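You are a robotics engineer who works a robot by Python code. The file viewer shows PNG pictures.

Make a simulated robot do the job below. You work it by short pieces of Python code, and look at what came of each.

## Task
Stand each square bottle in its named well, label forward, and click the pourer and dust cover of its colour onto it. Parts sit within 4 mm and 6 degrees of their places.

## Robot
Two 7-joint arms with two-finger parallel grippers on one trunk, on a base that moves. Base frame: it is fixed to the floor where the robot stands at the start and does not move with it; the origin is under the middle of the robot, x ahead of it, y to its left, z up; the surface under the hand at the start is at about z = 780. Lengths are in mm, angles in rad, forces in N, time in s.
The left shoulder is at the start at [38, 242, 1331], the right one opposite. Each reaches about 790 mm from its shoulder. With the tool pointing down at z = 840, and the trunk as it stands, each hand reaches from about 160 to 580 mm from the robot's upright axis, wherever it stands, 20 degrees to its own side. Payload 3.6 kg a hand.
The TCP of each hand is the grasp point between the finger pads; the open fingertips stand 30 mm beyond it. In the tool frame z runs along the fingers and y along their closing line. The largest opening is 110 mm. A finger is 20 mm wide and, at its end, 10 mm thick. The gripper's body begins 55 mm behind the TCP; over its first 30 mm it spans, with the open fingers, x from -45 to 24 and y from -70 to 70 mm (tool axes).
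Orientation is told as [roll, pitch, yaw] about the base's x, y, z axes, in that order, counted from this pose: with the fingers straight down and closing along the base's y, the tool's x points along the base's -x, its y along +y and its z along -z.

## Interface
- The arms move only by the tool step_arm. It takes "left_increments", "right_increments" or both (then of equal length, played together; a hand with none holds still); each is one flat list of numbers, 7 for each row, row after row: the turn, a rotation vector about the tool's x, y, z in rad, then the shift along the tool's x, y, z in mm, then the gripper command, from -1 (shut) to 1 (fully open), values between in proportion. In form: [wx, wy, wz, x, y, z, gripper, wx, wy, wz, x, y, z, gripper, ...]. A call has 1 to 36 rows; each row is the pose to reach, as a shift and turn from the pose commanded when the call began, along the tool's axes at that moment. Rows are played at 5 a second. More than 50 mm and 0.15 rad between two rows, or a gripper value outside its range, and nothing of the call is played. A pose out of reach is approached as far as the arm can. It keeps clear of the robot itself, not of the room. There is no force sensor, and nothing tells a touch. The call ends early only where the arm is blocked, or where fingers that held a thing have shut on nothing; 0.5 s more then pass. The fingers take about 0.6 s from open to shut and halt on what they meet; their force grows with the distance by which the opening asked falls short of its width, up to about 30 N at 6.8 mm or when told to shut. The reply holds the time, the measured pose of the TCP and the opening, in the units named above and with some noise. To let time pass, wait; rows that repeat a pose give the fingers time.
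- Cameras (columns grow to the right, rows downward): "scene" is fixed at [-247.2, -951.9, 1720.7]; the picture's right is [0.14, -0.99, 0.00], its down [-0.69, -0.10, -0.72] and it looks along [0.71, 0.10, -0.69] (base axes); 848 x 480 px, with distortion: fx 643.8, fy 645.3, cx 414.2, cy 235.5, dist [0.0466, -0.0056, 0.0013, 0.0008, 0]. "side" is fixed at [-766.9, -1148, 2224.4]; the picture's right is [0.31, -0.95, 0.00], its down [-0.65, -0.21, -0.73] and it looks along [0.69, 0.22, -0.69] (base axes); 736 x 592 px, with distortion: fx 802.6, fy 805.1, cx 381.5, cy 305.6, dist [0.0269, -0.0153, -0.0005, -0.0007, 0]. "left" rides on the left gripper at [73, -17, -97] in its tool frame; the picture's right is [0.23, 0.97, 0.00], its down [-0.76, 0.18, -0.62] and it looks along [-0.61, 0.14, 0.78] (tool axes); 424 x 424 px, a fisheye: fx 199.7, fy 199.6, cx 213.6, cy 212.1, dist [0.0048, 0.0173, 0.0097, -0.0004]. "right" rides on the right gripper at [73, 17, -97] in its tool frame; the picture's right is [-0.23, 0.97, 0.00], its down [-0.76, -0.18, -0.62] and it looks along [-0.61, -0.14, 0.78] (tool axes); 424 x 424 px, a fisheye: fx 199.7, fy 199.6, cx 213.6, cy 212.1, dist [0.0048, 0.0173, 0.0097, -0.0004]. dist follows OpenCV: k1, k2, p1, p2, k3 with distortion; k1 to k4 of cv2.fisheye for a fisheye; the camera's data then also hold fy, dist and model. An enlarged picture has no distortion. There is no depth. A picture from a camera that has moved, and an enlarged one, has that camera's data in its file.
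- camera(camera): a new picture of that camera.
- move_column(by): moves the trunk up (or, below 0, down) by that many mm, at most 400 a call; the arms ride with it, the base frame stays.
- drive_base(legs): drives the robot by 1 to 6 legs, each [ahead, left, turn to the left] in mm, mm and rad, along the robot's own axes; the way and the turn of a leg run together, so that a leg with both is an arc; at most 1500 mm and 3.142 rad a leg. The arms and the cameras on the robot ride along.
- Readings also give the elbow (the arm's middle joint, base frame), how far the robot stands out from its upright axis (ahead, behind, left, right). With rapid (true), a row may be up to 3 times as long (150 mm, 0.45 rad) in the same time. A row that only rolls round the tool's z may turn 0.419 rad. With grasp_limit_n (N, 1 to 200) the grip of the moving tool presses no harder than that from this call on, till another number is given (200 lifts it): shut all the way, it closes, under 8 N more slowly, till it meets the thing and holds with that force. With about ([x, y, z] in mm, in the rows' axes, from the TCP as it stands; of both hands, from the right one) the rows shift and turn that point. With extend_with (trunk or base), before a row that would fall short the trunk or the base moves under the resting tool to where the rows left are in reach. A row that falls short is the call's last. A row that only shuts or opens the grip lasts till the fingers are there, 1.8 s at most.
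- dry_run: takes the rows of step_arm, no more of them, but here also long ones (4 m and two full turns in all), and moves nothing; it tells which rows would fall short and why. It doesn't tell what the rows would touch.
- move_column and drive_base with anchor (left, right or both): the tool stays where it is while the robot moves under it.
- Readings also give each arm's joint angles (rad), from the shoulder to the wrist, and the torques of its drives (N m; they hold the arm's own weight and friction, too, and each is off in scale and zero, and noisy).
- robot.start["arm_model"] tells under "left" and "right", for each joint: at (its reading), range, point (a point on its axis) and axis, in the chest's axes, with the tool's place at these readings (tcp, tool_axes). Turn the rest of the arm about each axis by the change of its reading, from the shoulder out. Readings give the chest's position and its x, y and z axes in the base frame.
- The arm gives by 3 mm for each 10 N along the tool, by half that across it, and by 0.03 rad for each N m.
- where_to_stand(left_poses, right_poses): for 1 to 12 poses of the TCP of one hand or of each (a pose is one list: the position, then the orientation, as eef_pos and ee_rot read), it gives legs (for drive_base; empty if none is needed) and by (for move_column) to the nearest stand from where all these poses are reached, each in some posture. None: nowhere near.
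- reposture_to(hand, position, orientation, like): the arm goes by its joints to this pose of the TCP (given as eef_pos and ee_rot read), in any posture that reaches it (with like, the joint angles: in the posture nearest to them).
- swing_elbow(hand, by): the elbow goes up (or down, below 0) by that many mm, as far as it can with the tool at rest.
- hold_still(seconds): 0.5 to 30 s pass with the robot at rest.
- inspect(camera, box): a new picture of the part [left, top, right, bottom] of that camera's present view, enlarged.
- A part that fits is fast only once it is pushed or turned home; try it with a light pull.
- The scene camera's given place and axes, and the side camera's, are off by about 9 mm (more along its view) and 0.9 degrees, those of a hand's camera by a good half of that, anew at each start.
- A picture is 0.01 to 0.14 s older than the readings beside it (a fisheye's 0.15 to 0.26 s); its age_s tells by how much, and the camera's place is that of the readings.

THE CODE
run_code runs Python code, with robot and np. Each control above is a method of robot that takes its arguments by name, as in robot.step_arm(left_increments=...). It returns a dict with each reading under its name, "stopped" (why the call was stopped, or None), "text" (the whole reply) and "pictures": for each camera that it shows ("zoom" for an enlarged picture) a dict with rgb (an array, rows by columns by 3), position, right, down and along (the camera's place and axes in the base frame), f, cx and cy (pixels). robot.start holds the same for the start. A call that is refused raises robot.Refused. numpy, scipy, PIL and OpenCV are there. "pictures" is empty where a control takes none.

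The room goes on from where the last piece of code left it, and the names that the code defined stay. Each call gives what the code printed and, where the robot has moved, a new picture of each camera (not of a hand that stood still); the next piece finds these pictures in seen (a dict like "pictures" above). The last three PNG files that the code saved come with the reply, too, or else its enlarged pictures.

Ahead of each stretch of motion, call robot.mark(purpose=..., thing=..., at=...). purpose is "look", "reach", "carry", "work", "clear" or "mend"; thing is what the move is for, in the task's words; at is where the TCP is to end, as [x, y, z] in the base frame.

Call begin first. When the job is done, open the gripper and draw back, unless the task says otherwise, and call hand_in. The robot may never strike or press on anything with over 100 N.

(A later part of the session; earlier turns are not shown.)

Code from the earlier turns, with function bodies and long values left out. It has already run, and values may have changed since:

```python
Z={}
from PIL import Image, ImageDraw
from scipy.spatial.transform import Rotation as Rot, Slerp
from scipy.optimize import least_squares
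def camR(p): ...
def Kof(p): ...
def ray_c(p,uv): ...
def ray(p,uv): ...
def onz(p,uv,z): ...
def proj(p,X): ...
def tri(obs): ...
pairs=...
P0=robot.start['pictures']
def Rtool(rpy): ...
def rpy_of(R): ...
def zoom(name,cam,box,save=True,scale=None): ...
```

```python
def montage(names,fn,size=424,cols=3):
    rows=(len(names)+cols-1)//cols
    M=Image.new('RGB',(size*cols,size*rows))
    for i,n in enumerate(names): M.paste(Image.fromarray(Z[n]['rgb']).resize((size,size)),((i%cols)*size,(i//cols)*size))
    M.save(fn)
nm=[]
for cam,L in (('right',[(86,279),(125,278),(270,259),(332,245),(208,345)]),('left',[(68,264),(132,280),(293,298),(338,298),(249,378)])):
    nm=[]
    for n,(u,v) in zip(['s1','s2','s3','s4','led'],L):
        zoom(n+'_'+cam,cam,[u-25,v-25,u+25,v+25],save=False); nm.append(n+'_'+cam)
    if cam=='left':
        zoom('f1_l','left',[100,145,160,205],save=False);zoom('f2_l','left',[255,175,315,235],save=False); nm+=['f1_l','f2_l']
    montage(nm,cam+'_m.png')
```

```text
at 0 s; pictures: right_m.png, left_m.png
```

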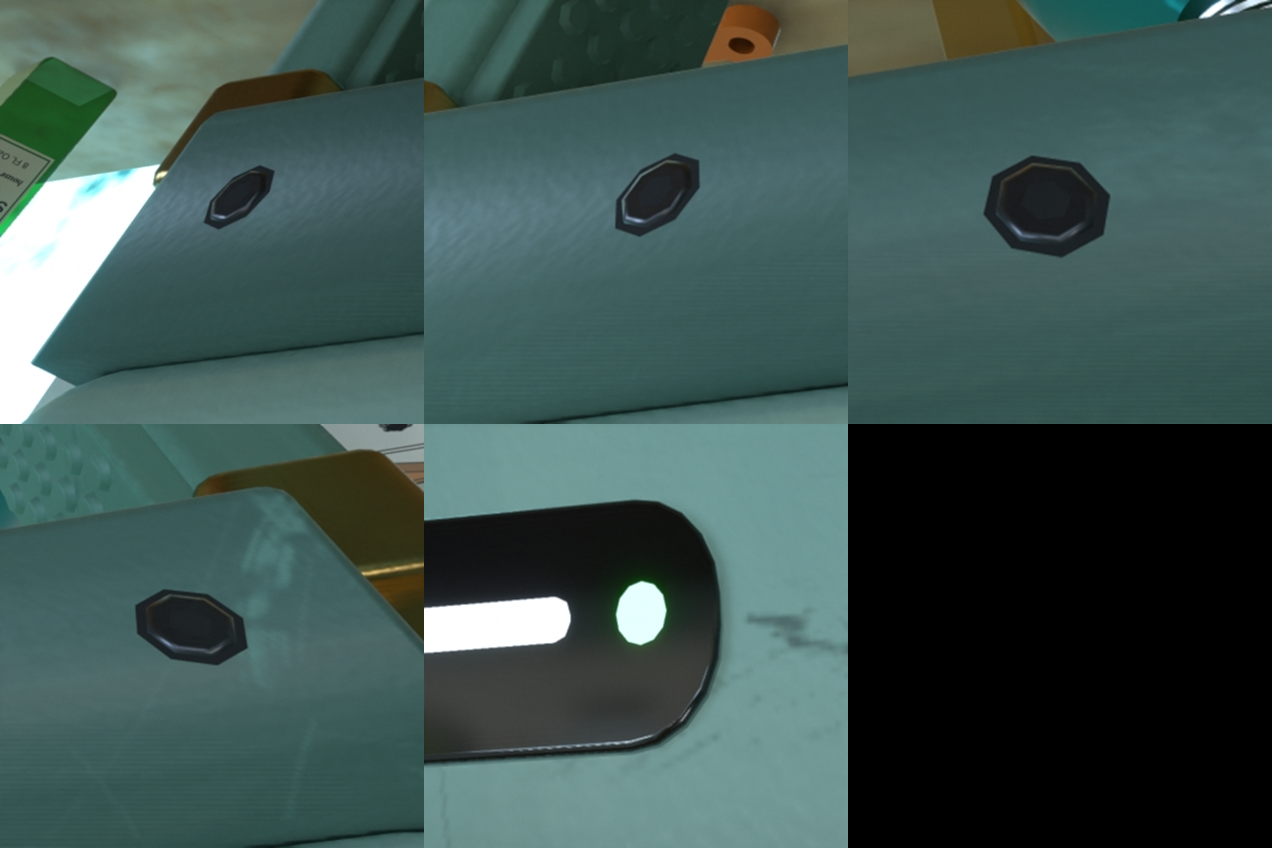

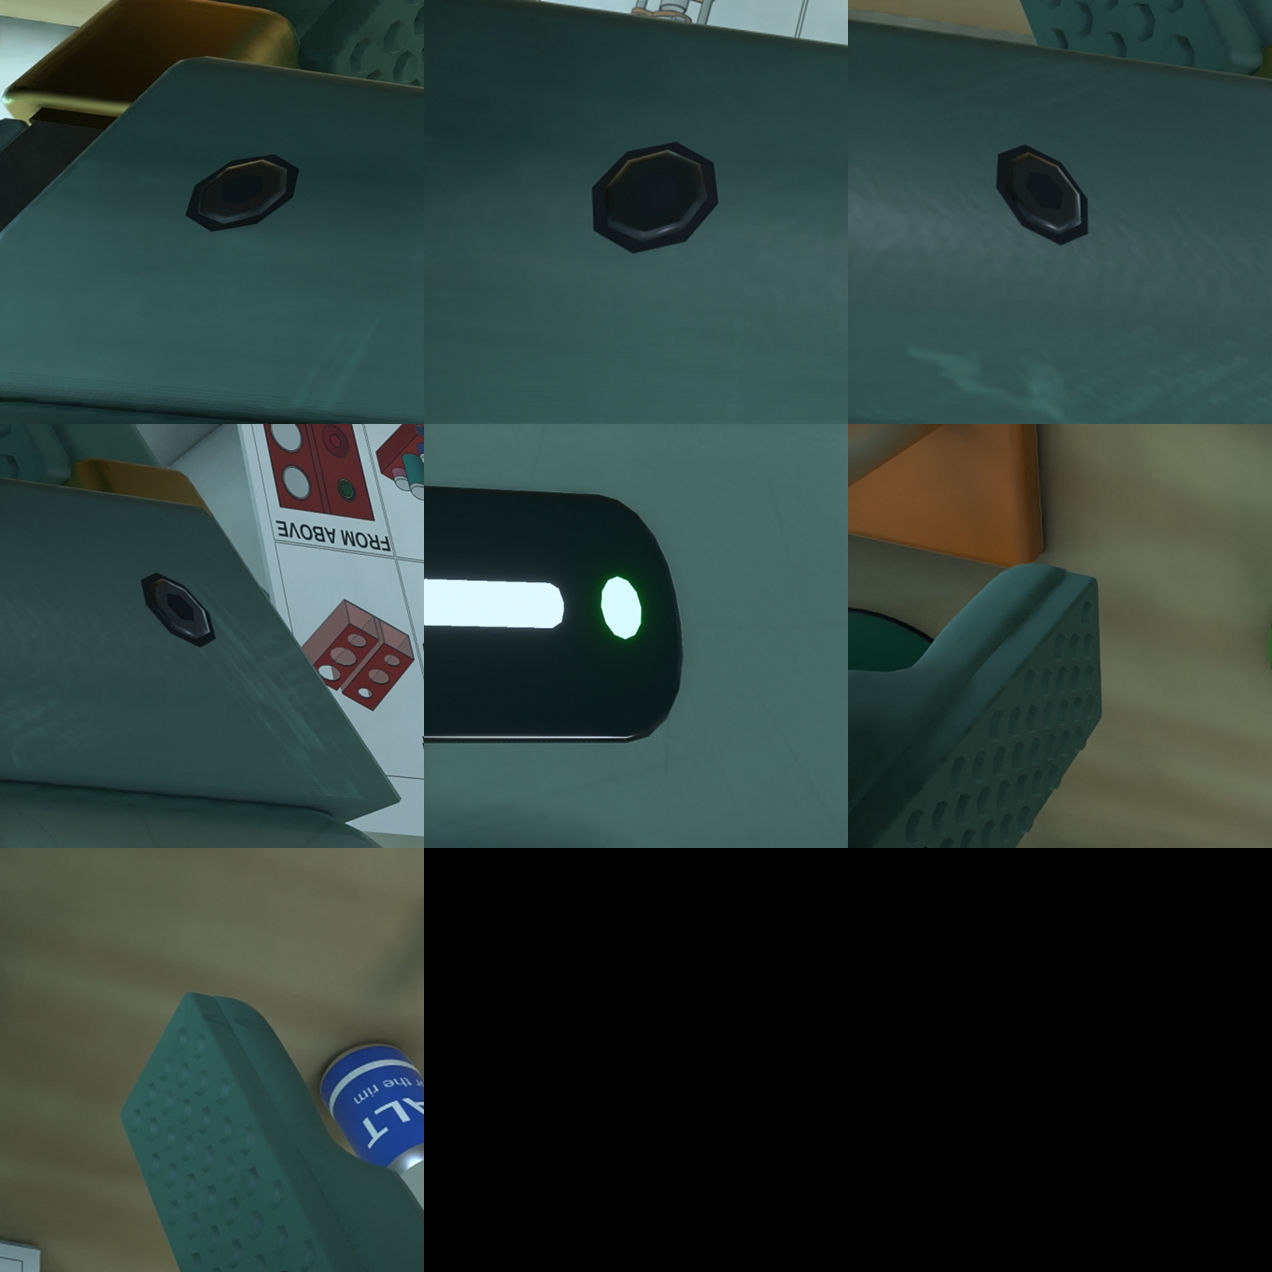

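```python
def mount(h):
    s=1 if h=='right' else -1; a=np.radians(13.2); t=np.radians(38.51)
    al=np.array([-np.sin(t)*np.cos(a),-s*np.sin(t)*np.sin(a),np.cos(t)]); ri=np.array([-s*np.sin(a),np.cos(a),0]); dn=np.cross(al,ri)
    return np.array([73.6,s*17.2,-97.7]),np.array([ri,dn,al]).T
MT={h:mount(h) for h in('left','right')}
TP={0:{}}
for h in('left','right'):
    R=Rot.from_matrix(camR(P0[h])@MT[h][1].T).as_matrix(); TP[0][h]=(np.array(robot.start[h+'_eef_pos'],float),R)
    print(h,rpy_of(R)*1000,R.T@(P0[h]['position']-TP[0][h][0]))
for i in range(3):
    r=robot.camera(camera='right'); print(r['text'], r['pictures']['right']['position'], r['pictures']['right']['along']*100)
PAR={}
def par(n,v,sig=None,mean=None):
    v=np.atleast_1d(np.array(v,float)); PAR[n]=dict(v=v.copy(),m=v.copy() if mean is None else np.array(mean,float),s=None if sig is None else np.ones(len(v))*np.array(sig,float))
for c in('scene','side'): par('c_'+c,np.zeros(6),[10,10,10,6,6,10])   # mrad, mm
for c in('left','right'): par('c_'+c,np.zeros(6),[6,6,6,3.5,3.5,5])
par('screw',[20,55,30,-62],[10,10,10,10]); par('led',[24,8,-90],[10,10,10]); par('fing',[9.7,0.4,29.7],[0.4,0.4,0.5])
def V(): return {k:p['v'] for k,p in PAR.items()}
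def toolpose(P,pose,h):
    t,R=TP[pose][h]; k='tp%s%s'%(pose,h)
    if k in P: return t+P[k][3:],Rot.from_rotvec(P[k][:3]*1e-3).as_matrix()@R
    return t,R
def campose(P,cam,pose):
    c=P['c_'+cam]
    if cam in MT:
        t,R=toolpose(P,pose,cam); o=t+R@MT[cam][0]; Rc=R@MT[cam][1]
    else: o=P0[cam]['position']; Rc=RFIX[cam]
    return o+Rc@c[3:],Rc@Rot.from_rotvec(c[:3]*1e-3).as_matrix()
RFIX={c:Rot.from_matrix(camR(P0[c])).as_matrix() for c in('scene','side')}
def C(n):
    p=dict(Z[n] if isinstance(n,str) else n); o,R=campose(V(),p['cam'],p['pose']); p['position']=o; p['right'],p['down'],p['along']=R.T; return p
OBS=[]; EXTRA={}
def up(uv): return ((uv[0]+.5)/2-.5,(uv[1]+.5)/2-.5)
def ob(name,img,uv,sig=1.2):
    OBS.append((name,img,ray_c(Z[img],uv)[0],sig/Z[img]['f'],uv))
def toolpt(P,n,w=109.85):
    if n=='led': return P['led']
    if n[0]=='s':
        x,y1,y2,z=P['screw']; return np.array([x,[-y1,-y2,y2,y1][int(n[1])-1],z])
    x,d,z=P['fing']   # f1n f1f f2n f2f
    return np.array([x if n[2]=='n' else -x,(-1 if n[1]=='1' else 1)*(w/2+d),z])
FN={}
def point(P,name,pose):
    if ':' in name:
        a=name.split(':'); t,R=toolpose(P,pose,a[0]); return t+R@toolpt(P,a[1],*[float(x) for x in a[2:]])
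    if name in FN: return FN[name](P)
    return P[name]
def wpt(name,*L,sig=1.2):
    for img,uv in L: ob(name,img,uv,sig)
    if name not in PAR and name not in FN:
        X=tri([(C(i),u) for i,u in L])[0] if any(Z[i]['cam'] in MT for i,u in L) and len(L)>1 else onz(C(L[0][0]),L[0][1],820)
        par(name,X,300)
def solve(show=2.0):
    keys=list(PAR); idx=np.cumsum([0]+[len(PAR[k]['v']) for k in keys])
    def unp(x): return {k:x[idx[i]:idx[i+1]] for i,k in enumerate(keys)}
    B=[]
    for o in OBS:
        d=o[2]; e1=np.cross([0,1,0],d); e1/=np.linalg.norm(e1); B.append(np.array([e1,np.cross(d,e1)])/o[3])
    def f(x):
        P=unp(x); cp={}; r=[]
        for (name,img,d,s,uv),b in zip(OBS,B):
            cam,pose=Z[img]['cam'],Z[img]['pose']; key=(cam,pose if cam in MT else 0)
            if key not in cp: cp[key]=campose(P,cam,pose)
            o,R=cp[key]; c=(point(P,name,pose)-o)@R; r.append(b@c/np.sqrt(c@c))
        for k in keys:
            if PAR[k]['s'] is not None: r.append((P[k]-PAR[k]['m'])/PAR[k]['s'])
        for e in EXTRA.values(): r.append(np.atleast_1d(e(P)))
        return np.concatenate(r)
    s=least_squares(f,np.concatenate([PAR[k]['v'] for k in keys]),loss='soft_l1',f_scale=2,max_nfev=25,x_scale='jac')
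    sd=np.sqrt(np.diag(np.linalg.inv(s.jac.T@s.jac)))
    for k,v in unp(s.x).items(): PAR[k]['v']=v.copy()
    for k,v in unp(sd).items(): PAR[k]['sd']=v.copy()
    rr=s.fun[:2*len(OBS)].reshape(-1,2); print('rms',np.sqrt((rr**2).mean()),'n',len(OBS))
    for o,r in zip(OBS,rr):
        if np.abs(r).max()>show: print('  big',o[0],o[1],r)
def show(*ks):
    for k in (ks or PAR): print(k,PAR[k]['v'],'+-',PAR[k].get('sd'))
for n,uv in zip(['s1','s2','s3','s4','led'],[(239,197),(657.5-424,194.5),(1046.5-848,206),(191,627-424),(641-424,613-424)]): ob('right:'+n,n+'_right',uv,1.5)
for n,uv in zip(['s1','s2','s3','s4','led'],[(242.5,192.5),(655-424,197),(1042-848,194.5),(178,609.5-424),(621-424,607.5-424)]): ob('left:'+n,n+'_left',uv,1.5)
ob('right:f1n','f1_r',up((512,238)),3);ob('right:f1f','f1_r',up((641,472)),3);ob('right:f2n','f2_r',up((218,326)),3);ob('right:f2f','f2_r',up((220,592)),3)
ob('left:f1n','f1_l',(1096-848,578-424),3);ob('left:f1f','f1_l',(1102-848,715-424),3);ob('left:f2n','f2_l',(189,993-848),3);ob('left:f2f','f2_l',(121,1116-848),3)
for n,uv in zip(['s1','s2','s3','s4','led'],[(508,244),(444.5,237.5),(291,221),(228.5,214.5),(317,165.5)]): ob('right:'+n,'grip',uv,1)
for n,uv in zip(['s1','s2','s3','led'],[(465,292),(402.5,279.5),(251,248.5),(291.5,200.5)]): ob('right:'+n,'grip_s',uv,1)
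ob('right:f2n','grip',(329,414),2);ob('right:f2f','grip',(358,377),2);ob('right:f2n','grip_s',(233,437),2);ob('right:f2f','grip_s',(260,401),2)
wpt('postL',('grip',(138,386)),('grip_s',(20.5,385)),('press_r',up((617,637))),('press2_l',up((319,686))),sig=1.5)
wpt('postR',('grip',(526,430)),('grip_s',(420.5,469)),('press_r',up((121,742))),sig=1.5)
wpt('ring',('press',(450.5,338.5)),('press_s',(560,378)),('press_r',up((216.5,526.5))),('press2_l',up((566,417))),sig=1.5)
wpt('cup',('press',(78.5,329.5)),('press_s',(287,342)),('press_r',up((622,306))),('press_l',up((272,297))),sig=1.5)
wpt('oh1',('press_s',(203,368)),('press_r',up((724.5,269.5))),('press_l',up((471.5,321.5))),sig=.8)
wpt('oh2',('press_s',(43.5,329)),('press_l',up((731.5,389))),sig=.8)
wpt('bar1',('mid',(357.5,368)),('mid_s',(349.5,430)),('mid_r',up((562,370.5))),sig=.8)
wpt('bar2',('mid',(377,288)),('mid_s',(383,346.5)),('mid_r',up((666,493))),sig=.8)
wpt('bar3',('mid',(395,215)),('mid_s',(415,267)),('mid_r',up((753,596))),sig=.8)
wpt('gold',('mid',(526,374.5)),('mid_s',(528,447)),('mid_r',up((167,422))),sig=1)
wpt('washer',('rack',(485.5,34)),('rack_s',(511,67)),('mid_r',up((328.5,799))),sig=.8)
wpt('oh3',('mid',(370,33.5)),('mid_s',(412,51)),('s2_right',(741-424,45.5)),sig=1)
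wpt('oh4',('mid',(542,61.5)),('mid_s',(615,104)),sig=.8)
wpt('spr2',('mid',(158.5,92)),('mid_s',(156,99)),('f1_r',up((582,735))),sig=2)
wpt('spr1',('mid',(80.5,83)),('mid_s',(68,80.5)),('press2_l',up((156,668))),sig=2)
wpt('redtop',('red',(367,68)),('red_s',(327,114)),('mid_r',up((629,192))),sig=1.5)
for k,n in(('green top','greentop'),('yel top','yeltop'),('gp tip','gtip'),('yp tip','ytip'),('rp tip','rtip')):
    a,u,b,v=pairs[k]; wpt(n,(a,u),(b,v),sig=1.2 if 'top' in k else .8)
EXTRA['lev']=lambda P:np.array([P['bar1'][2]-P['bar2'][2],P['bar3'][2]-P['bar2'][2],P['oh1'][2]-P['oh2'][2],P['oh3'][2]-P['oh4'][2],P['postL'][2]-P['postR'][2],P['gtip'][2]-P['ytip'][2],P['rtip'][2]-P['ytip'][2],P['spr1'][2]-P['spr2'][2]])/0.3
solve();show()
```

```text
left [-0.3  -0.02 -0.12] [ 73.7  -16.74 -97.8 ]
right [ 1.36 -0.52  0.99] [ 73.93  17.61 -98.01]
taken [ 341.5 -372.9 1194.5] [ 60.68 -14.05 -78.24]
taken [ 341.5 -372.9 1194.5] [ 60.68 -14.05 -78.24]
taken [ 341.5 -372.9 1194.5] [ 60.68 -14.05 -78.24]
rms 4.1178454497873895 n 90
  big right:s1 s1_right [ 2.28 -1.85]
  big left:led led_left [-4.67 -1.35]
  big right:f1f f1_r [ 1.19 -2.11]
  big right:s1 grip [2.57 2.12]
  big right:s3 grip [-3.28  0.26]
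  big right:s4 grip [-4.61 -0.33]
  big right:s3 grip_s [-3.32  0.71]
  big right:led grip_s [ 0.35 -2.33]
  big right:f2n grip [-3.23 -0.9 ]
  big right:f2f grip [-3.12 -0.73]
  big postL grip [-2.59 -1.75]
  big cup press_s [2.2 0.5]
  big oh1 press_r [ 2.93 -2.78]
  big bar1 mid [2.49 1.18]
  big bar1 mid_s [-2.62 -1.82]
  big bar2 mid [2.39 0.87]
  big bar2 mid_s [-2.16 -1.08]
  big bar3 mid [ 2.31 -0.08]
  big gold mid [3.47 2.04]
  big gold mid_s [-2.24 -1.38]
  big washer rack [4.81 1.22]
  big oh3 mid [ 0.17 -2.06]
  big oh4 mid [ 2.61 -1.18]
  big redtop red [1.36 2.09]
  big greentop green [-8.96  4.06]
  big greentop green_s [45.99 -2.15]
  big yeltop yellow [17.64  3.32]
  big yeltop yellow_s [-3.28 -4.27]
  big gtip rack [-3.59 -1.82]
  big gtip rack_s [2.17 2.12]
  big ytip rack [-5.27 -1.89]
  big ytip rack_s [2.46 2.3 ]
  big rtip rack [-7.33 -2.01]
  big rtip rack_s [2.66 2.5 ]
c_scene [ -2.27  -4.67 -18.89  -3.74   2.38 -14.9 ] +- [2.99 3.05 2.08 3.28 3.15 4.96]
c_side [ -1.94   3.49   6.24   6.51   7.46 -20.56] +- [2.74 2.64 2.05 4.01 4.79 8.47]
c_left [ 2.2   7.77 -5.88  2.51 -2.74  4.06] +- [3.13 2.44 1.6  0.3  0.64 1.01]
c_right [-2.41 -6.16  6.29  3.49  1.82 -3.14] +- [2.97 2.52 1.79 0.32 0.63 1.02]
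screw [ 21.48  47.59  26.21 -63.99] +- [0.62 0.33 0.19 1.03]
led [ 21.69   6.69 -88.51] +- [0.8  0.14 1.03]
fing [ 9.6   0.7  28.72] +- [0.17 0.32 0.8 ]
postL [ 432.38 -240.73 1044.65] +- [1.05 0.87 1.37]
postR [ 433.04 -386.05 1044.62] +- [1.08 0.75 1.38]
ring [ 433.42 -314.88  801.49] +- [1.75 1.31 2.58]
cup [ 372.48 -123.06  842.4 ] +- [1.62 1.33 2.31]
oh1 [370.71 -33.94 791.21] +- [1.6  1.06 2.5 ]
oh2 [371.14 111.93 791.26] +- [1.62 1.56 2.51]
bar1 [ 438.79 -794.69  793.85] +- [1.56 2.32 2.33]
bar2 [ 511.88 -794.79  793.92] +- [1.73 2.38 2.32]
bar3 [ 585.1  -794.95  793.94] +- [2.   2.46 2.34]
gold [ 406.02 -913.89  854.03] +- [1.9  2.81 2.36]
washer [  676.22 -1201.26   798.56] +- [3.27 4.56 3.38]
oh3 [ 766.99 -740.45  812.21] +- [2.85 2.43 2.82]
oh4 [ 755.77 -886.06  812.25] +- [3.05 3.12 2.83]
spr2 [ 615.09 -608.45  864.61] +- [2.13 1.73 2.45]
spr1 [ 614.78 -548.52  864.64] +- [2.55 1.77 2.47]
redtop [ 363.8  -567.44  958.27] +- [1.09 1.13 1.63]
greentop [  931.33 -1168.95   827.72] +- [147.45  28.84 113.12]
yeltop [ 912.58 -209.98  817.08] +- [59.43 33.02 47.51]
gtip [  395.86 -1018.24   823.55] +- [5.18 3.27 6.49]
ytip [  395.84 -1076.06   823.55] +- [5.21 3.55 6.49]
rtip [  395.94 -1133.58   823.57] +- [5.25 3.83 6.49]
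at 0 s; pictures: none, as the robot has not moved
```

```python
import time
import inspect as _i
_ls=least_squares
def least_squares(f,x0,**k):
    s=_ls(f,x0,method='lm',max_nfev=len(x0)*15)
    return s
t=time.time();solve();print(time.time()-t);show()
```

```text
rms 0.24151378879684074 n 90
0.39604687690734863
c_scene [  1.01 -13.86 -12.54  -0.09   8.93  -4.42] +- [2.54 2.18 1.58 2.43 2.57 3.5 ]
c_side [-7.18  2.71  9.81 -0.88 -1.59 10.88] +- [2.36 2.01 1.62 3.13 4.02 5.91]
c_left [ 1.53  2.96 -4.07  3.28 -3.2   5.24] +- [2.72 2.   1.5  0.23 0.48 0.81]
c_right [ 4.28  2.83  6.67  2.19  1.61 -1.84] +- [2.61 1.89 1.3  0.23 0.48 0.82]
screw [ 23.01  46.02  25.25 -63.8 ] +- [0.5  0.22 0.13 0.77]
led [ 24.5    6.54 -87.79] +- [0.59 0.09 0.78]
fing [ 9.57  0.66 29.61] +- [0.15 0.29 0.49]
postL [ 431.37 -240.53 1044.76] +- [0.9  0.75 1.08]
postR [ 431.36 -384.51 1044.73] +- [0.91 0.62 1.09]
ring [ 430.65 -312.95  806.  ] +- [1.57 1.2  2.18]
cup [ 370.92 -123.05  847.02] +- [1.34 1.19 1.9 ]
oh1 [372.12 -34.38 791.83] +- [1.26 0.95 1.91]
oh2 [372.82 109.55 791.85] +- [1.39 1.3  1.92]
bar1 [ 438.19 -785.76  792.7 ] +- [1.23 1.55 1.75]
bar2 [ 510.38 -785.76  792.71] +- [1.37 1.61 1.75]
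bar3 [ 582.59 -785.84  792.72] +- [1.59 1.68 1.77]
gold [ 405.02 -903.64  853.13] +- [1.54 1.88 1.91]
washer [  672.1  -1186.25   795.24] +- [2.44 3.17 2.6 ]
oh3 [ 763.04 -732.21  809.56] +- [2.15 1.69 2.2 ]
oh4 [ 751.42 -875.83  809.56] +- [2.29 2.14 2.22]
spr2 [ 612.7  -602.75  862.71] +- [1.69 1.27 1.95]
spr1 [ 613.02 -542.57  862.72] +- [2.15 1.46 1.96]
redtop [ 362.9  -563.01  958.9 ] +- [0.93 0.81 1.31]
greentop [  748.15 -1131.01   961.22] +- [4.57 2.95 3.76]
yeltop [ 729.13 -310.24  960.96] +- [8.02 4.9  6.6 ]
gtip [  359.27 -1008.04   867.99] +- [2.69 2.18 3.19]
ytip [  359.05 -1063.03   867.99] +- [2.73 2.34 3.18]
rtip [  358.96 -1117.81   868.  ] +- [2.77 2.53 3.18]
at 0 s; pictures: none, as the robot has not moved
```

```python
EXTRA['bot']=lambda P:np.array([P['greentop'][2]-P['redtop'][2],P['yeltop'][2]-P['redtop'][2]])/0.3
solve();show('redtop','greentop','yeltop','gtip','ytip','rtip','bar2')
zoom('wells','scene',[505,268,670,340]); zoom('wells_s','side',[480,335,615,410]); zoom('covers','scene',[575,360,690,430]);
```

```text
rms 0.24755977292167203 n 90
redtop [ 362.75 -563.    959.08] +- [0.9  0.81 1.28]
greentop [  750.37 -1131.05   959.09] +- [2.61 2.94 1.31]
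yeltop [ 731.19 -308.93  959.08] +- [2.2  1.28 1.31]
gtip [  359.7  -1007.88   867.28] +- [2.59 2.16 2.99]
ytip [  359.48 -1062.9    867.29] +- [2.63 2.33 2.99]
rtip [  359.38 -1117.71   867.29] +- [2.67 2.52 2.99]
bar2 [ 510.22 -785.64  792.66] +- [1.35 1.6  1.74]
at 0 s; pictures: wells.png, wells_s.png, covers.png
```

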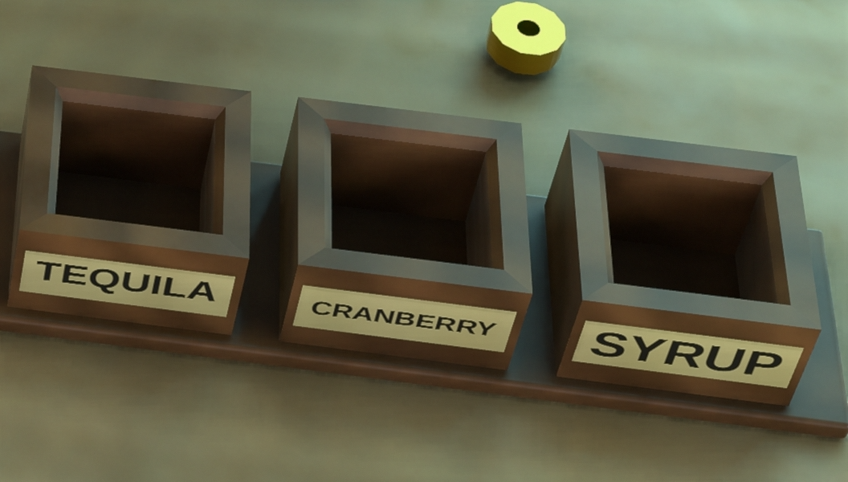

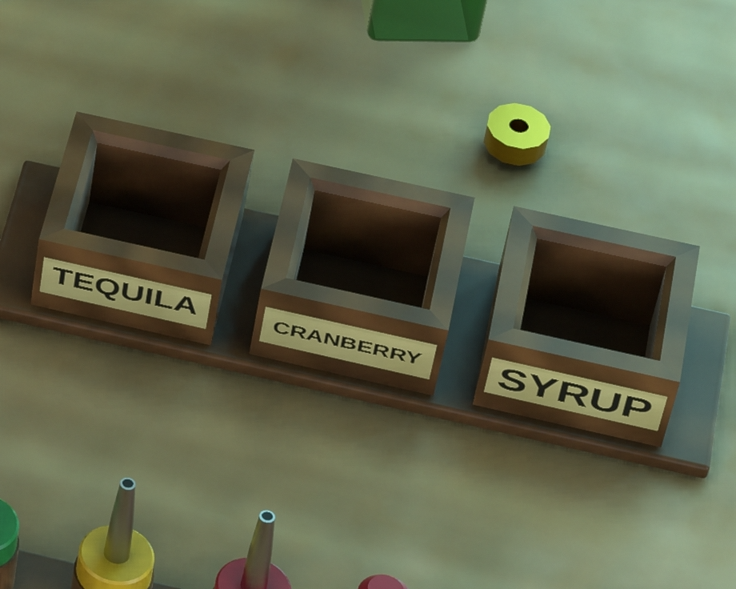

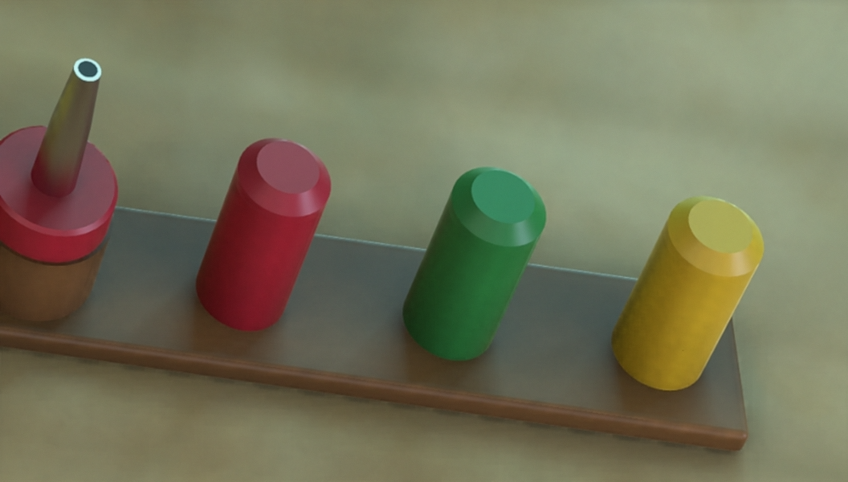

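```python
par('rack',[545,-1130,0,90,37,830],[50,50,50,10,10,30])
def rz(a): return Rot.from_euler('z',a).as_matrix()
def wellpt(P,i,sx,sy,hw=None,dz=0):
    x,y,a,p,h,z=P['rack']; h=h if hw is None else hw
    c,s=np.cos(a*1e-3),np.sin(a*1e-3); u,v=sx*h,(1-i)*p+sy*h
    return np.array([x+c*u-s*v,y+s*u+c*v,z+dz])
CN={'bl':(1,1),'br':(1,-1),'fr':(-1,-1),'fl':(-1,1)}
for i in range(3):
    for n,(sx,sy) in CN.items(): FN['W%d%s'%(i,n)]=(lambda P,i=i,sx=sx,sy=sy:wellpt(P,i,sx,sy))
D={'wells':[[(33,65.5),(251,91),(249,258),(18,229)],[(299,97),(522,123),(531.5,293),(298,264)],[(569.5,129),(797,156),(820.5,329.5),(582,299)]],
'wells_s':[[(77,112),(253.5,150.5),(221,279),(39.5,238)],[(293.5,159.5),(473,198),(448,330),(261,288.5)],[(514,207.5),(699.5,247),(679.5,382.5),(489,339)]]}
for img,L in D.items():
    for i in range(3):
        for n,uv in zip(CN,L[i]): ob('W%d%s'%(i,n),img,uv,1.2)
for n,uv in {'W0fl':(283,611),'W0bl':(409,709),'W0br':(301,732),'W0fr':(163,637),'W1bl':(277,737),'W1br':(171,757),'W1fr':(29,668),'W2bl':(153,761),'W2br':(53,781)}.items(): ob(n,'mid_r',up(uv),1.2)
wpt('rcov',('covers',(288,166)),('rack_s',(411.5,413.5)),sig=1);wpt('gcov',('covers',(503,195)),('rack_s',(503,434.5)),sig=1);wpt('ycov',('covers',(721,225.5)),('rack_s',(595.5,457)),sig=1)
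EXTRA['cov']=lambda P:np.array([P['rcov'][2]-P['gcov'][2],P['ycov'][2]-P['gcov'][2]])/0.3
solve();show('rack','rcov','gcov','ycov','gtip','ytip','rtip')
zt=PAR['rack']['v'][5]
for uv in [(55,89),(226,109),(222,234),(48,212)]: print('mouth',onz(C('wells'),uv,zt)-wellpt(V(),0,0,0))
for dz in (3,4,5,6):print(dz,[onz(C('wells'),uv,zt-dz)-wellpt(V(),0,0,0) for uv in [(63,101),(216,119)]])
def zalong(img,uv,xy):
    o,d=ray(C(img),uv); t=((np.array(xy[:2])-o[:2])@d[:2])/(d[:2]@d[:2]); return o+t*d
print('plate',zalong('wells',(233,334),wellpt(V(),0,-1,-1)),zalong('wells',(788,406),wellpt(V(),2,-1,-1)))
for img,top,L in(('red','redtop',[(369,392),(473,431),(540,340)]),('red_s','redtop',[(277,482),(388,532),(466,447)]),('green','greentop',[(323,332),(354,401),(456,391),(418,328)]),('green_s','greentop',[(251,374),(268,447),(385,448),(360,377)]),('yellow','yeltop',[(408,402),(477,443),(563,386),(492,353)]),('yellow_s','yeltop',[(388,473),(469,424),(405,388)])):
    print(img,[ (onz(C(img),uv,781)-V()[top])[:2] for uv in L])
print('edge',onz(C('press_s'),(0,443),781),onz(C('press_s'),(590,589),781))
for k in('scene','side'): Z[k+'0']=dict(P0[k],cam=k,pose=0)
print('edge',onz(C('scene0'),(770,478),781),onz(C('scene0'),(0,368),781),'back',onz(C('scene0'),(300,172),781),onz(C('scene0'),(700,220),781))
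print('leg',onz(C('side0'),(305,567),0),onz(C('side0'),(319,571),0))
```

```text
rms 0.28910693520318276 n 129
rack [  550.38 -1133.02    -4.21    95.12    39.11   828.34] +- [1.63 2.68 2.17 0.37 0.17 1.78]
rcov [  359.26 -1167.38   840.3 ] +- [1.93 2.63 2.21]
gcov [  359.25 -1215.27   840.32] +- [1.98 2.8  2.2 ]
ycov [  358.85 -1263.24   840.34] +- [2.03 2.97 2.21]
gtip [  359.61 -1007.62   867.24] +- [2.25 2.1  2.69]
ytip [  359.38 -1062.61   867.24] +- [2.28 2.27 2.68]
rtip [  359.27 -1117.39   867.24] +- [2.32 2.45 2.68]
mouth [28.86 30.31  0.  ]
mouth [ 28.86 -30.55   0.  ]
mouth [-30.16 -29.93   0.  ]
mouth [-29.75  29.87  -0.  ]
3 [array([26.26, 27.  , -3.  ]), array([ 26.23, -27.46,  -3.  ])]
4 [array([27.19, 26.93, -4.  ]), array([ 27.17, -27.59,  -4.  ])]
5 [array([28.13, 26.87, -5.  ]), array([ 28.1 , -27.71,  -5.  ])]
6 [array([29.06, 26.81, -6.  ]), array([ 29.03, -27.84,  -6.  ])]
plate [  511.38 -1077.63   786.74] [  510.73 -1267.04   786.03]
red [array([-17.92,  29.2 ]), array([-28.95, -17.69]), array([ 17.14, -29.79])]
red_s [array([-18.56,  28.77]), array([-28.6 , -17.95]), array([ 16.7, -30. ])]
green [array([14.47, 30.83]), array([-30.62,  16.61]), array([-16.28, -30.65]), array([ 24.54, -14.15])]
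green_s [array([12.31, 30.37]), array([-29.85,  16.5 ]), array([-15.96, -31.11]), array([ 24.16, -14.87])]
yellow [array([-11.15,  32.91]), array([-32.65,  -9.31]), array([ 10.67, -32.59]), array([27.64,  8.79])]
yellow_s [array([-32.78, -10.8 ]), array([  9.81, -32.79]), array([24.91,  6.07])]
edge [265.08  78.83 781.  ] [ 265.97 -413.41  781.  ]
edge [  275.43 -1400.02   781.  ] [ 269.72 -151.68  781.  ] back [ 868.35 -499.5   781.  ] [  844.72 -1387.78   781.  ]
leg [ 307.45 -561.47    0.  ] [ 307.72 -605.81    0.  ]
at 0 s; pictures: none, as the robot has not moved
```

```python
print('card TR',tri([(C('scene0'),(142,73)),(C('side0'),(224,160))]))
br=onz(C('press_l'),up((129,670)),781);bl=onz(C('press_l'),up((684,765)),781);print('card BR',br,'BL',bl)
def ony(p,uv,y):
    o,d=ray(p,uv); return o+d*(y-o[1])/d[1]
print(ony(C('scene0'),(142,73),br[1]),ony(C('side0'),(224,160),br[1]))
print('rear',onz(C('yellow'),(340,328),781),onz(C('yellow'),(367,288),781))
print('teal', onz(C('press'),(535,180),781),onz(C('press_s'),(624,258),781))
tb=onz(C('press'),(535,180),781)
print('teal neck',zalong('grip',(527,255),tb))
print('soda card', tri([(C('scene0'),(768,187)),(C('side0'),(687,293))]),onz(C('scene0'),(707,352),781),onz(C('side0'),(638,418),781),onz(C('scene0'),(847,397),781),onz(C('scene0'),(717,280),781))
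BOT={'red':dict(n=np.radians(256.)),'green':dict(n=np.radians(106.6)),'yel':dict(n=np.radians(62.6))}
def circ(c,r,z,n=40): a=np.linspace(0,2*np.pi,n+1); return np.c_[c[0]+r*np.cos(a),c[1]+r*np.sin(a),np.full(n+1,z)]
def sq(c,h,a,z): return np.array([[c[0],c[1],z]])+np.array([[h,h,0],[h,-h,0],[-h,-h,0],[-h,h,0],[h,h,0]])@rz(a).T
def botlines(c,a,z0=781,hb=126,H=178):
    L=[sq(c,25,a,z0),sq(c,25,a,z0+hb),circ(c,14,z0+H),circ(c,10,z0+H),circ(c,14,z0+H-30)]
    L+=[np.array([L[0][i],L[1][i]]) for i in range(4)]
    return L
def overlay(n,lines,fn=None,sc=None,col=(255,0,255)):
    p=C(n); sc=sc or (2 if p['cam'] in MT else 1)
    im=Image.fromarray(p['rgb']); im=im.resize((int(im.width*sc),int(im.height*sc)),Image.LANCZOS); d=ImageDraw.Draw(im)
    for l in lines:
        uv=(proj(p,l)+.5)*sc-.5; d.line([tuple(x) for x in uv],fill=col,width=1)
    im.save(fn or 'ov_'+n+'.png')
c=V()['redtop']; print('shoulder',zalong('red',(417,240),c[:2]+np.array([-28.8,-17.8])),zalong('red_s',(360,304),c[:2]+np.array([-28.8,-17.8])))
overlay('red',botlines(V()['redtop'],BOT['red']['n']))
overlay('yellow',botlines(V()['yeltop'],BOT['yel']['n']))
overlay('green_s',botlines(V()['greentop'],BOT['green']['n']))
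c=V()['ytip']
print('collar top centre',zalong('pourers',(379,230),c))
zc=zalong('pourers',(379,230),c)[2]
print('collar w',onz(C('pourers'),(317,225),zc)-c,onz(C('pourers'),(440,238),zc)-c)
print('collar bottom',zalong('pourers',(368,305),c+[-16,2,0]),'holder bottom',zalong('pourers',(360,359),c+[-16.5,2,0]))
c=V()['gcov']; print('cov w',onz(C('covers'),(452,200),836)-c,onz(C('covers'),(546,214),836)-c,'bottom',zalong('covers',(447,359),c+[-11,3,0]))
```

```text
card TR (array([ 814.86, -218.59, 1039.68]), [0.9, 0.9])
card BR [ 658.46 -223.7   781.  ] BL [654.86 199.07 781.  ]
[ 808.79 -223.7  1044.33] [ 804.69 -223.7  1046.42]
rear [ 764.6  -222.67  781.  ] [ 794.53 -222.57  781.  ]
teal [ 591.32 -285.75  781.  ] [ 591.56 -286.41  781.  ]
teal neck [ 590.74 -285.02  985.38]
soda card (array([  645.54, -1389.01,  1034.6 ]), [0.2, 0.2]) [  494.42 -1347.3    781.  ] [  489.24 -1351.62   781.  ] [  440.63 -1553.41   781.  ] [  672.59 -1393.5    781.  ]
shoulder [ 333.93 -580.77  900.81] [ 334.15 -581.21  900.52]
collar top centre [  359.42 -1062.34   822.16]
collar w [ -0.96  15.69 -45.07] [  0.12 -14.88 -45.07]
collar bottom [  343.27 -1061.19   812.81] holder bottom [  342.56 -1062.32   789.33]
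cov w [-0.15 10.33 -4.32] [ -0.52 -10.55  -4.32] bottom [  347.62 -1213.74   788.8 ]
at 0 s; pictures: ov_red.png, ov_yellow.png, ov_green_s.png
```

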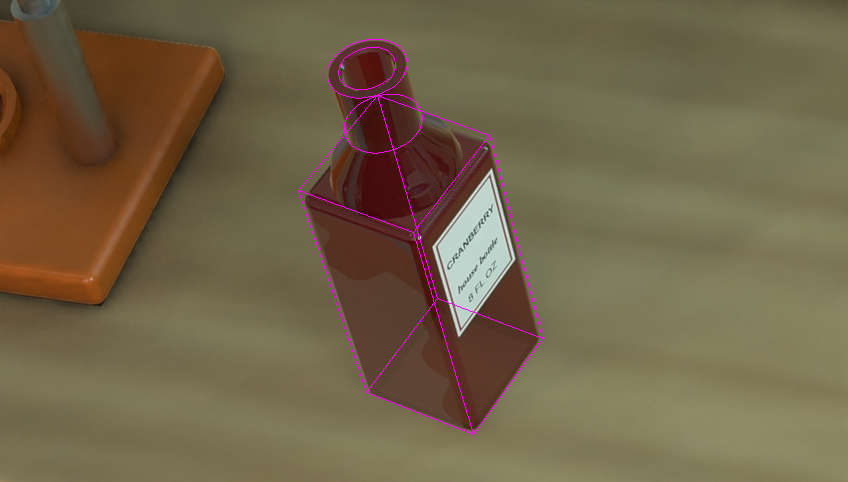

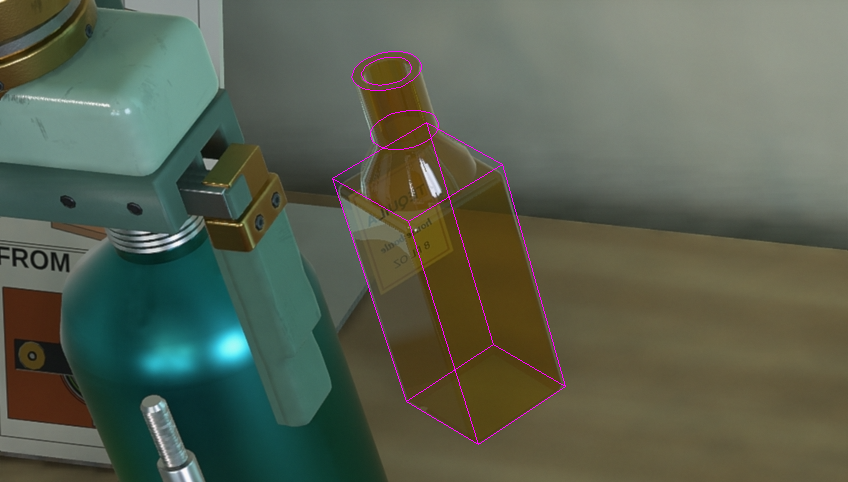

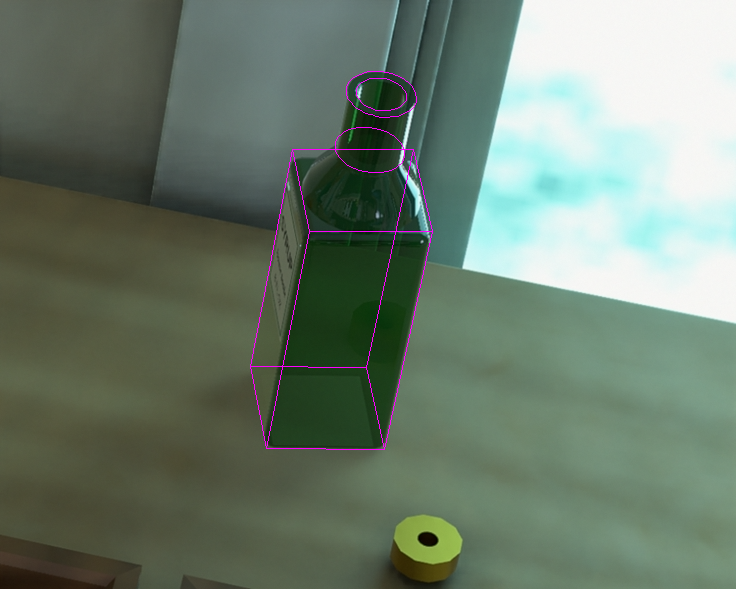

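```python
d=np.radians
def ws(**k):
    r=robot.where_to_stand(**k); print({a:b for a,b in r.items() if a not in('pictures','text')})
Y=[731,-309,910,0,0,d(-27.4)];Yu=[731,-309,1020,0,0,d(-27.4)]
Rr=[363,-563,910,0,0,d(76)];Rr2=[363,-563,910,0,0,d(-14)]
G=[750,-1131,910,0,0,d(-73.4)];Gu=[750,-1131,1010,0,0,d(-73.4)]
ws(right_poses=[Y,Yu]);ws(left_poses=[Y,Yu]);ws(left_poses=[Y,Yu],right_poses=[Rr]);ws(left_poses=[Y,Yu],right_poses=[Rr2])
ws(right_poses=[G,Gu]);ws(left_poses=[G,Gu])
ws(right_poses=[G,Gu,[550,-1228,916,0,0,0],[550,-1133,916,0,0,0]],left_poses=[[550,-1038,916,0,0,d(90)]])
ws(right_poses=[[550,-1038,1100,0,0,0],[550,-1228,1100,0,0,0],[359,-1008,840,0,0,0],[359,-1263,840,0,0,0]])
zoom('body','side',[0,200,330,592]);
```

```text
{'stopped': None, 'legs': [[150.0, -75.0, 0.0], [0.0, 0.0, 0.262]], 'by': -100.0}
{'stopped': None, 'legs': [[150.0, -225.0, 0.0], [0.0, 0.0, -0.524]], 'by': -200.0}
{'stopped': None, 'legs': [[150.0, -225.0, 0.0], [0.0, 0.0, -0.524]], 'by': -200.0}
{'stopped': None, 'legs': [[150.0, -225.0, 0.0], [0.0, 0.0, -0.524]], 'by': -200.0}
{'stopped': None, 'legs': [[150.0, -825.0, 0.0], [0.0, 0.0, 0.262]], 'by': -200.0}
{'stopped': None, 'legs': [[150.0, -1050.0, 0.0], [0.0, 0.0, -0.524]], 'by': -200.0}
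{'stopped': None, 'legs': [[150.0, -1050.0, 0.0], [0.0, 0.0, 0.262]], 'by': -200.0}
{'stopped': None, 'legs': [[75.0, -750.0, 0.0]], 'by': -100.0}
at 0 s; pictures: scene, side, body.png
```

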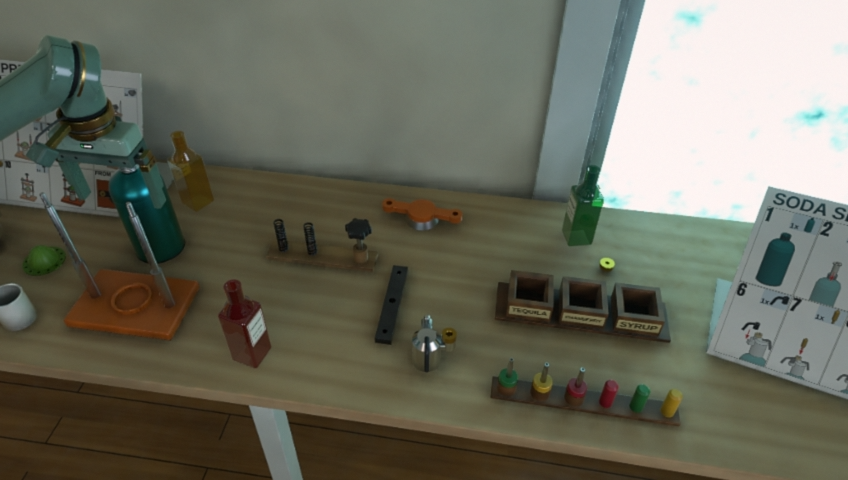

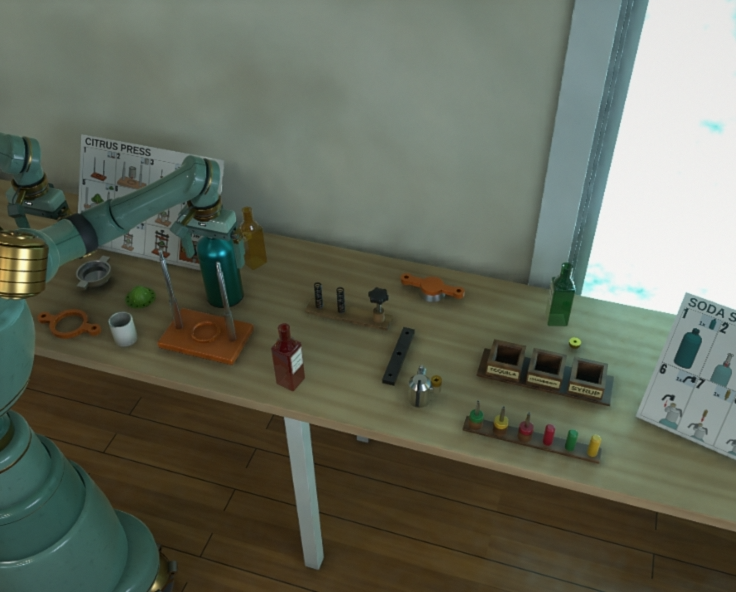

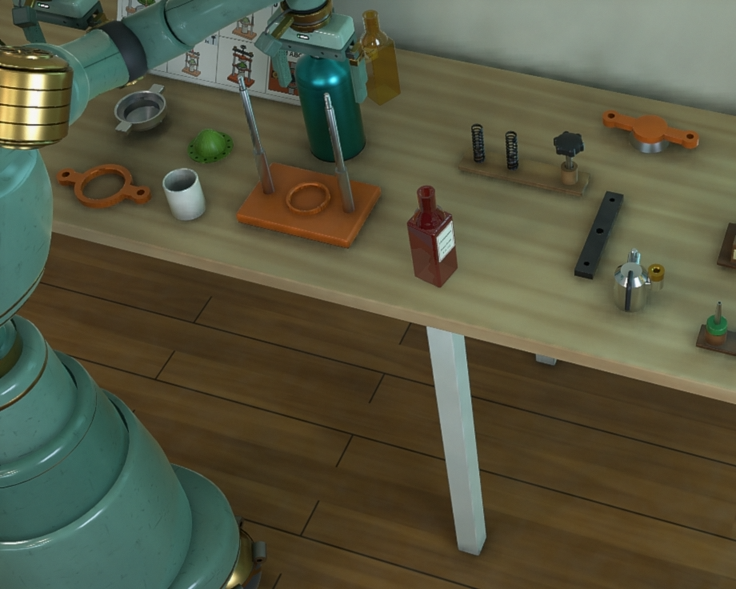

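```python
for k in('left','right'): Z[k+'0']=dict(P0[k],cam=k,pose=0)
zoom('body_l','left',[175,0,315,90])
zoom('body_r','right',[215,0,335,60])
for uv in [(40,150),(52,220),(40,280),(17,315),(45,345),(75,360),(100,392),(125,405),(170,465),(200,473),(235,520),(265,550)]:
    print(uv,ony(C('body'),uv,0), ony(C('body'),uv,100))
print(robot.start['text'])
```

```text
(40, 150) [247.06   0.   992.17] [334.79 100.   885.09]
(52, 220) [215.95   0.   873.15] [300.96 100.   755.68]
(40, 280) [150.58   0.   805.96] [229.89 100.   682.62]
(17, 315) [ 87.88   0.   795.87] [161.71 100.   671.65]
(45, 345) [107.68   0.   697.97] [183.24 100.   565.2 ]
(75, 360) [145.17   0.   611.17] [224.01 100.   470.81]
(100, 392) [162.5    0.   498.62] [242.85 100.   348.43]
(125, 405) [198.31   0.   410.79] [281.79 100.   252.93]
(170, 465) [236.47   0.   156.61] [323.28 100.   -23.46]
(200, 473) [297.84   0.    32.5 ] [ 390.01  100.   -158.41]
(235, 520) [ 339.68    0.   -225.63] [ 435.5   100.   -439.08]
(265, 550) [ 392.85    0.   -454.4 ] [ 493.32  100.   -687.83]
time: 0.0
left_eef_pos: [347.5, -30.1, 1120.1]
left_ee_rot: [0.0, 0.0, 0.0]
left_gripper_width: 109.9
left_joint angles: [1.651, 0.145, -1.665, 1.831, 2.129, -1.778, 2.238]
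left_joint torques: [13.36, 0.37, 8.73, 0.53, -0.02, 0.13, -0.06]
left_elbow: [352.9, 259.7, 1334.7]
right_eef_pos: [415.5, -390.3, 1096.5]
right_ee_rot: [0.001, 0.0, 0.001]
right_gripper_width: 109.8
right_joint angles: [1.014, -0.363, 0.965, 1.855, 0.887, 2.735, 0.763]
right_joint torques: [15.53, 0.88, -4.89, 3.47, 0.08, -0.26, 0.2]
right_elbow: [293.5, -153.4, 1171.4]
trunk travel left (down, up): [-445.0, 318.0]
robot x, y, heading: [-0.6, 1.6, -0.0]
stands out: [474.0, 320.0, 313.0, 461.0]
chest position: [17.9, -0.4, 1330.6]
chest axes: [[0.9988, 0.0, -0.0496], [0.0, 1.0, 0.0001], [0.0496, -0.0001, 0.9988]]
at 0 s; pictures: body_l.png, body_r.png
```

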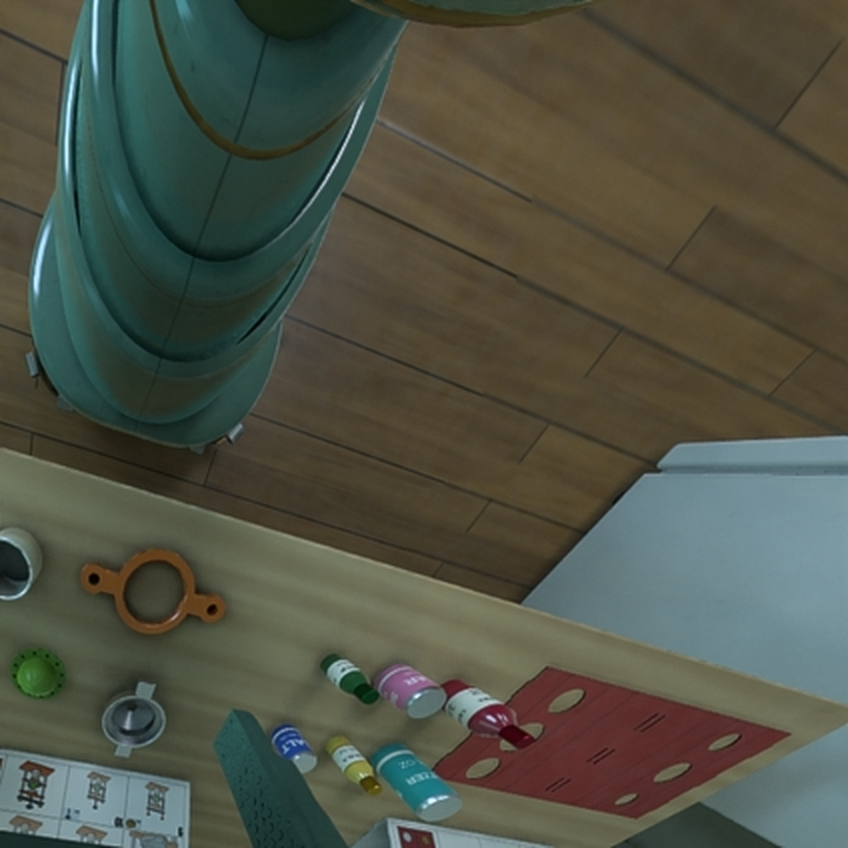

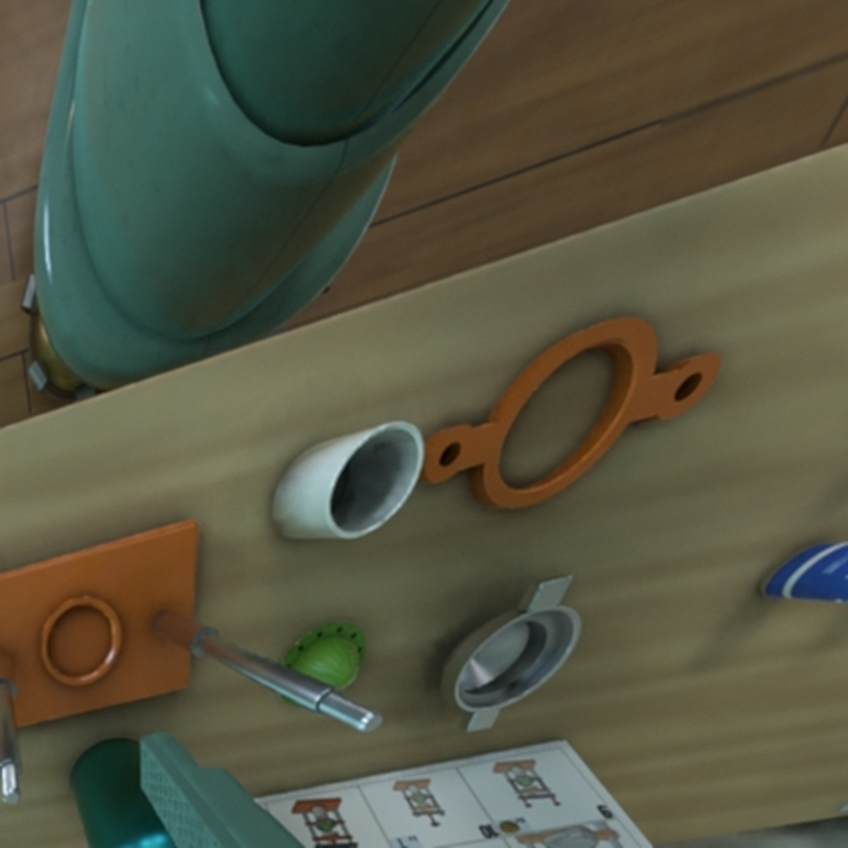

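```python
AM=robot.start['arm_model']
def fk(h,q):
    m=AM[h]; R=np.eye(3); t=np.zeros(3); pts=[]
    for i in range(7):
        p=np.array(m['point'][i]); a=np.array(m['axis'][i]); a=a/np.linalg.norm(a)
        pts.append(R@p+t); Ri=Rot.from_rotvec(a*(q[i]-m['at'][i])).as_matrix()
        t=R@(p-Ri@p)+t; R=R@Ri
    return R@np.array(m['tcp'])+t,R@np.array(m['tool_axes']).T,np.array(pts)
S=robot.start
def chest(S): return np.array(S['chest position']),np.array(S['chest axes']).T
for h in('left','right'):
    p,R,pts=fk(h,S[h+'_joint angles']); c,Rc=chest(S); print(c+Rc@p,rpy_of(Rc@R),c+Rc@pts[1],c+Rc@pts[3])
def Rg(yaw,tilt=0):  # tilt>0: the fingers point ahead (along yaw), the wrist is nearer
    return Rtool([0,-np.radians(tilt),np.radians(yaw)])
CMD={h:(np.array(S[h+'_eef_pos'],float),Rtool(S[h+'_ee_rot'])) for h in('left','right')}
GR={'left':1.,'right':1.}
def rowsof(h,poses,base=None):
    p0,Rr=base or CMD[h]; out=[]
    for p,R,g in poses:
        out+=list(Rot.from_matrix(Rr.T@R).as_rotvec())+list(Rr.T@(np.array(p,float)-p0))+[g]
    return [float(x) for x in out]
def dry(h,poses):
    r=robot.dry_run(**{h+'_increments':rowsof(h,poses)}); return r['text']
for x in (540,560,575,590,610,630,660,700):
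    print(x,dry('right',[([x,-260,910],Rg(-27.4),1)]))
```

```text
[ 346.8   -30.73 1119.84] [-0. -0.  0.] [  37.29  241.4  1329.86] [ 350.12  257.79 1336.89]
[ 413.84 -391.02 1096.52] [ 0. -0.  0.] [  37.29 -242.   1329.91] [ 293.41 -153.59 1172.56]
540 every row is in reach
560 every row is in reach
575 every row is in reach
590 every row is in reach
610 right hand would fall short: row 1 (row 1: joint 7 at its end (1 is at the shoulder); short by 17.0 mm and 0.035 rad; the last pose is in reach with the trunk moved by -150.0 mm; with extend_with the robot looks for a place from which the rows are in reach)
630 right hand would fall short: row 1 (row 1: the arm is stretched; short by 38.0 mm and 0.052 rad; the last pose is in reach with the trunk moved by -150.0 mm; with extend_with the robot looks for a place from which the rows are in reach)
660 right hand would fall short: row 1 (row 1: the arm is stretched; short by 70.0 mm and 0.105 rad; the last pose is in reach with the trunk moved by -250.0 mm; with extend_with the robot looks for a place from which the rows are in reach)
700 right hand would fall short: row 1 (row 1: the arm is stretched; short by 111.0 mm and 0.14 rad; the last pose is in reach with the trunk moved by -350.0 mm; with extend_with the robot looks for a place from which the rows are in reach)
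at 0 s; pictures: scene, side
```

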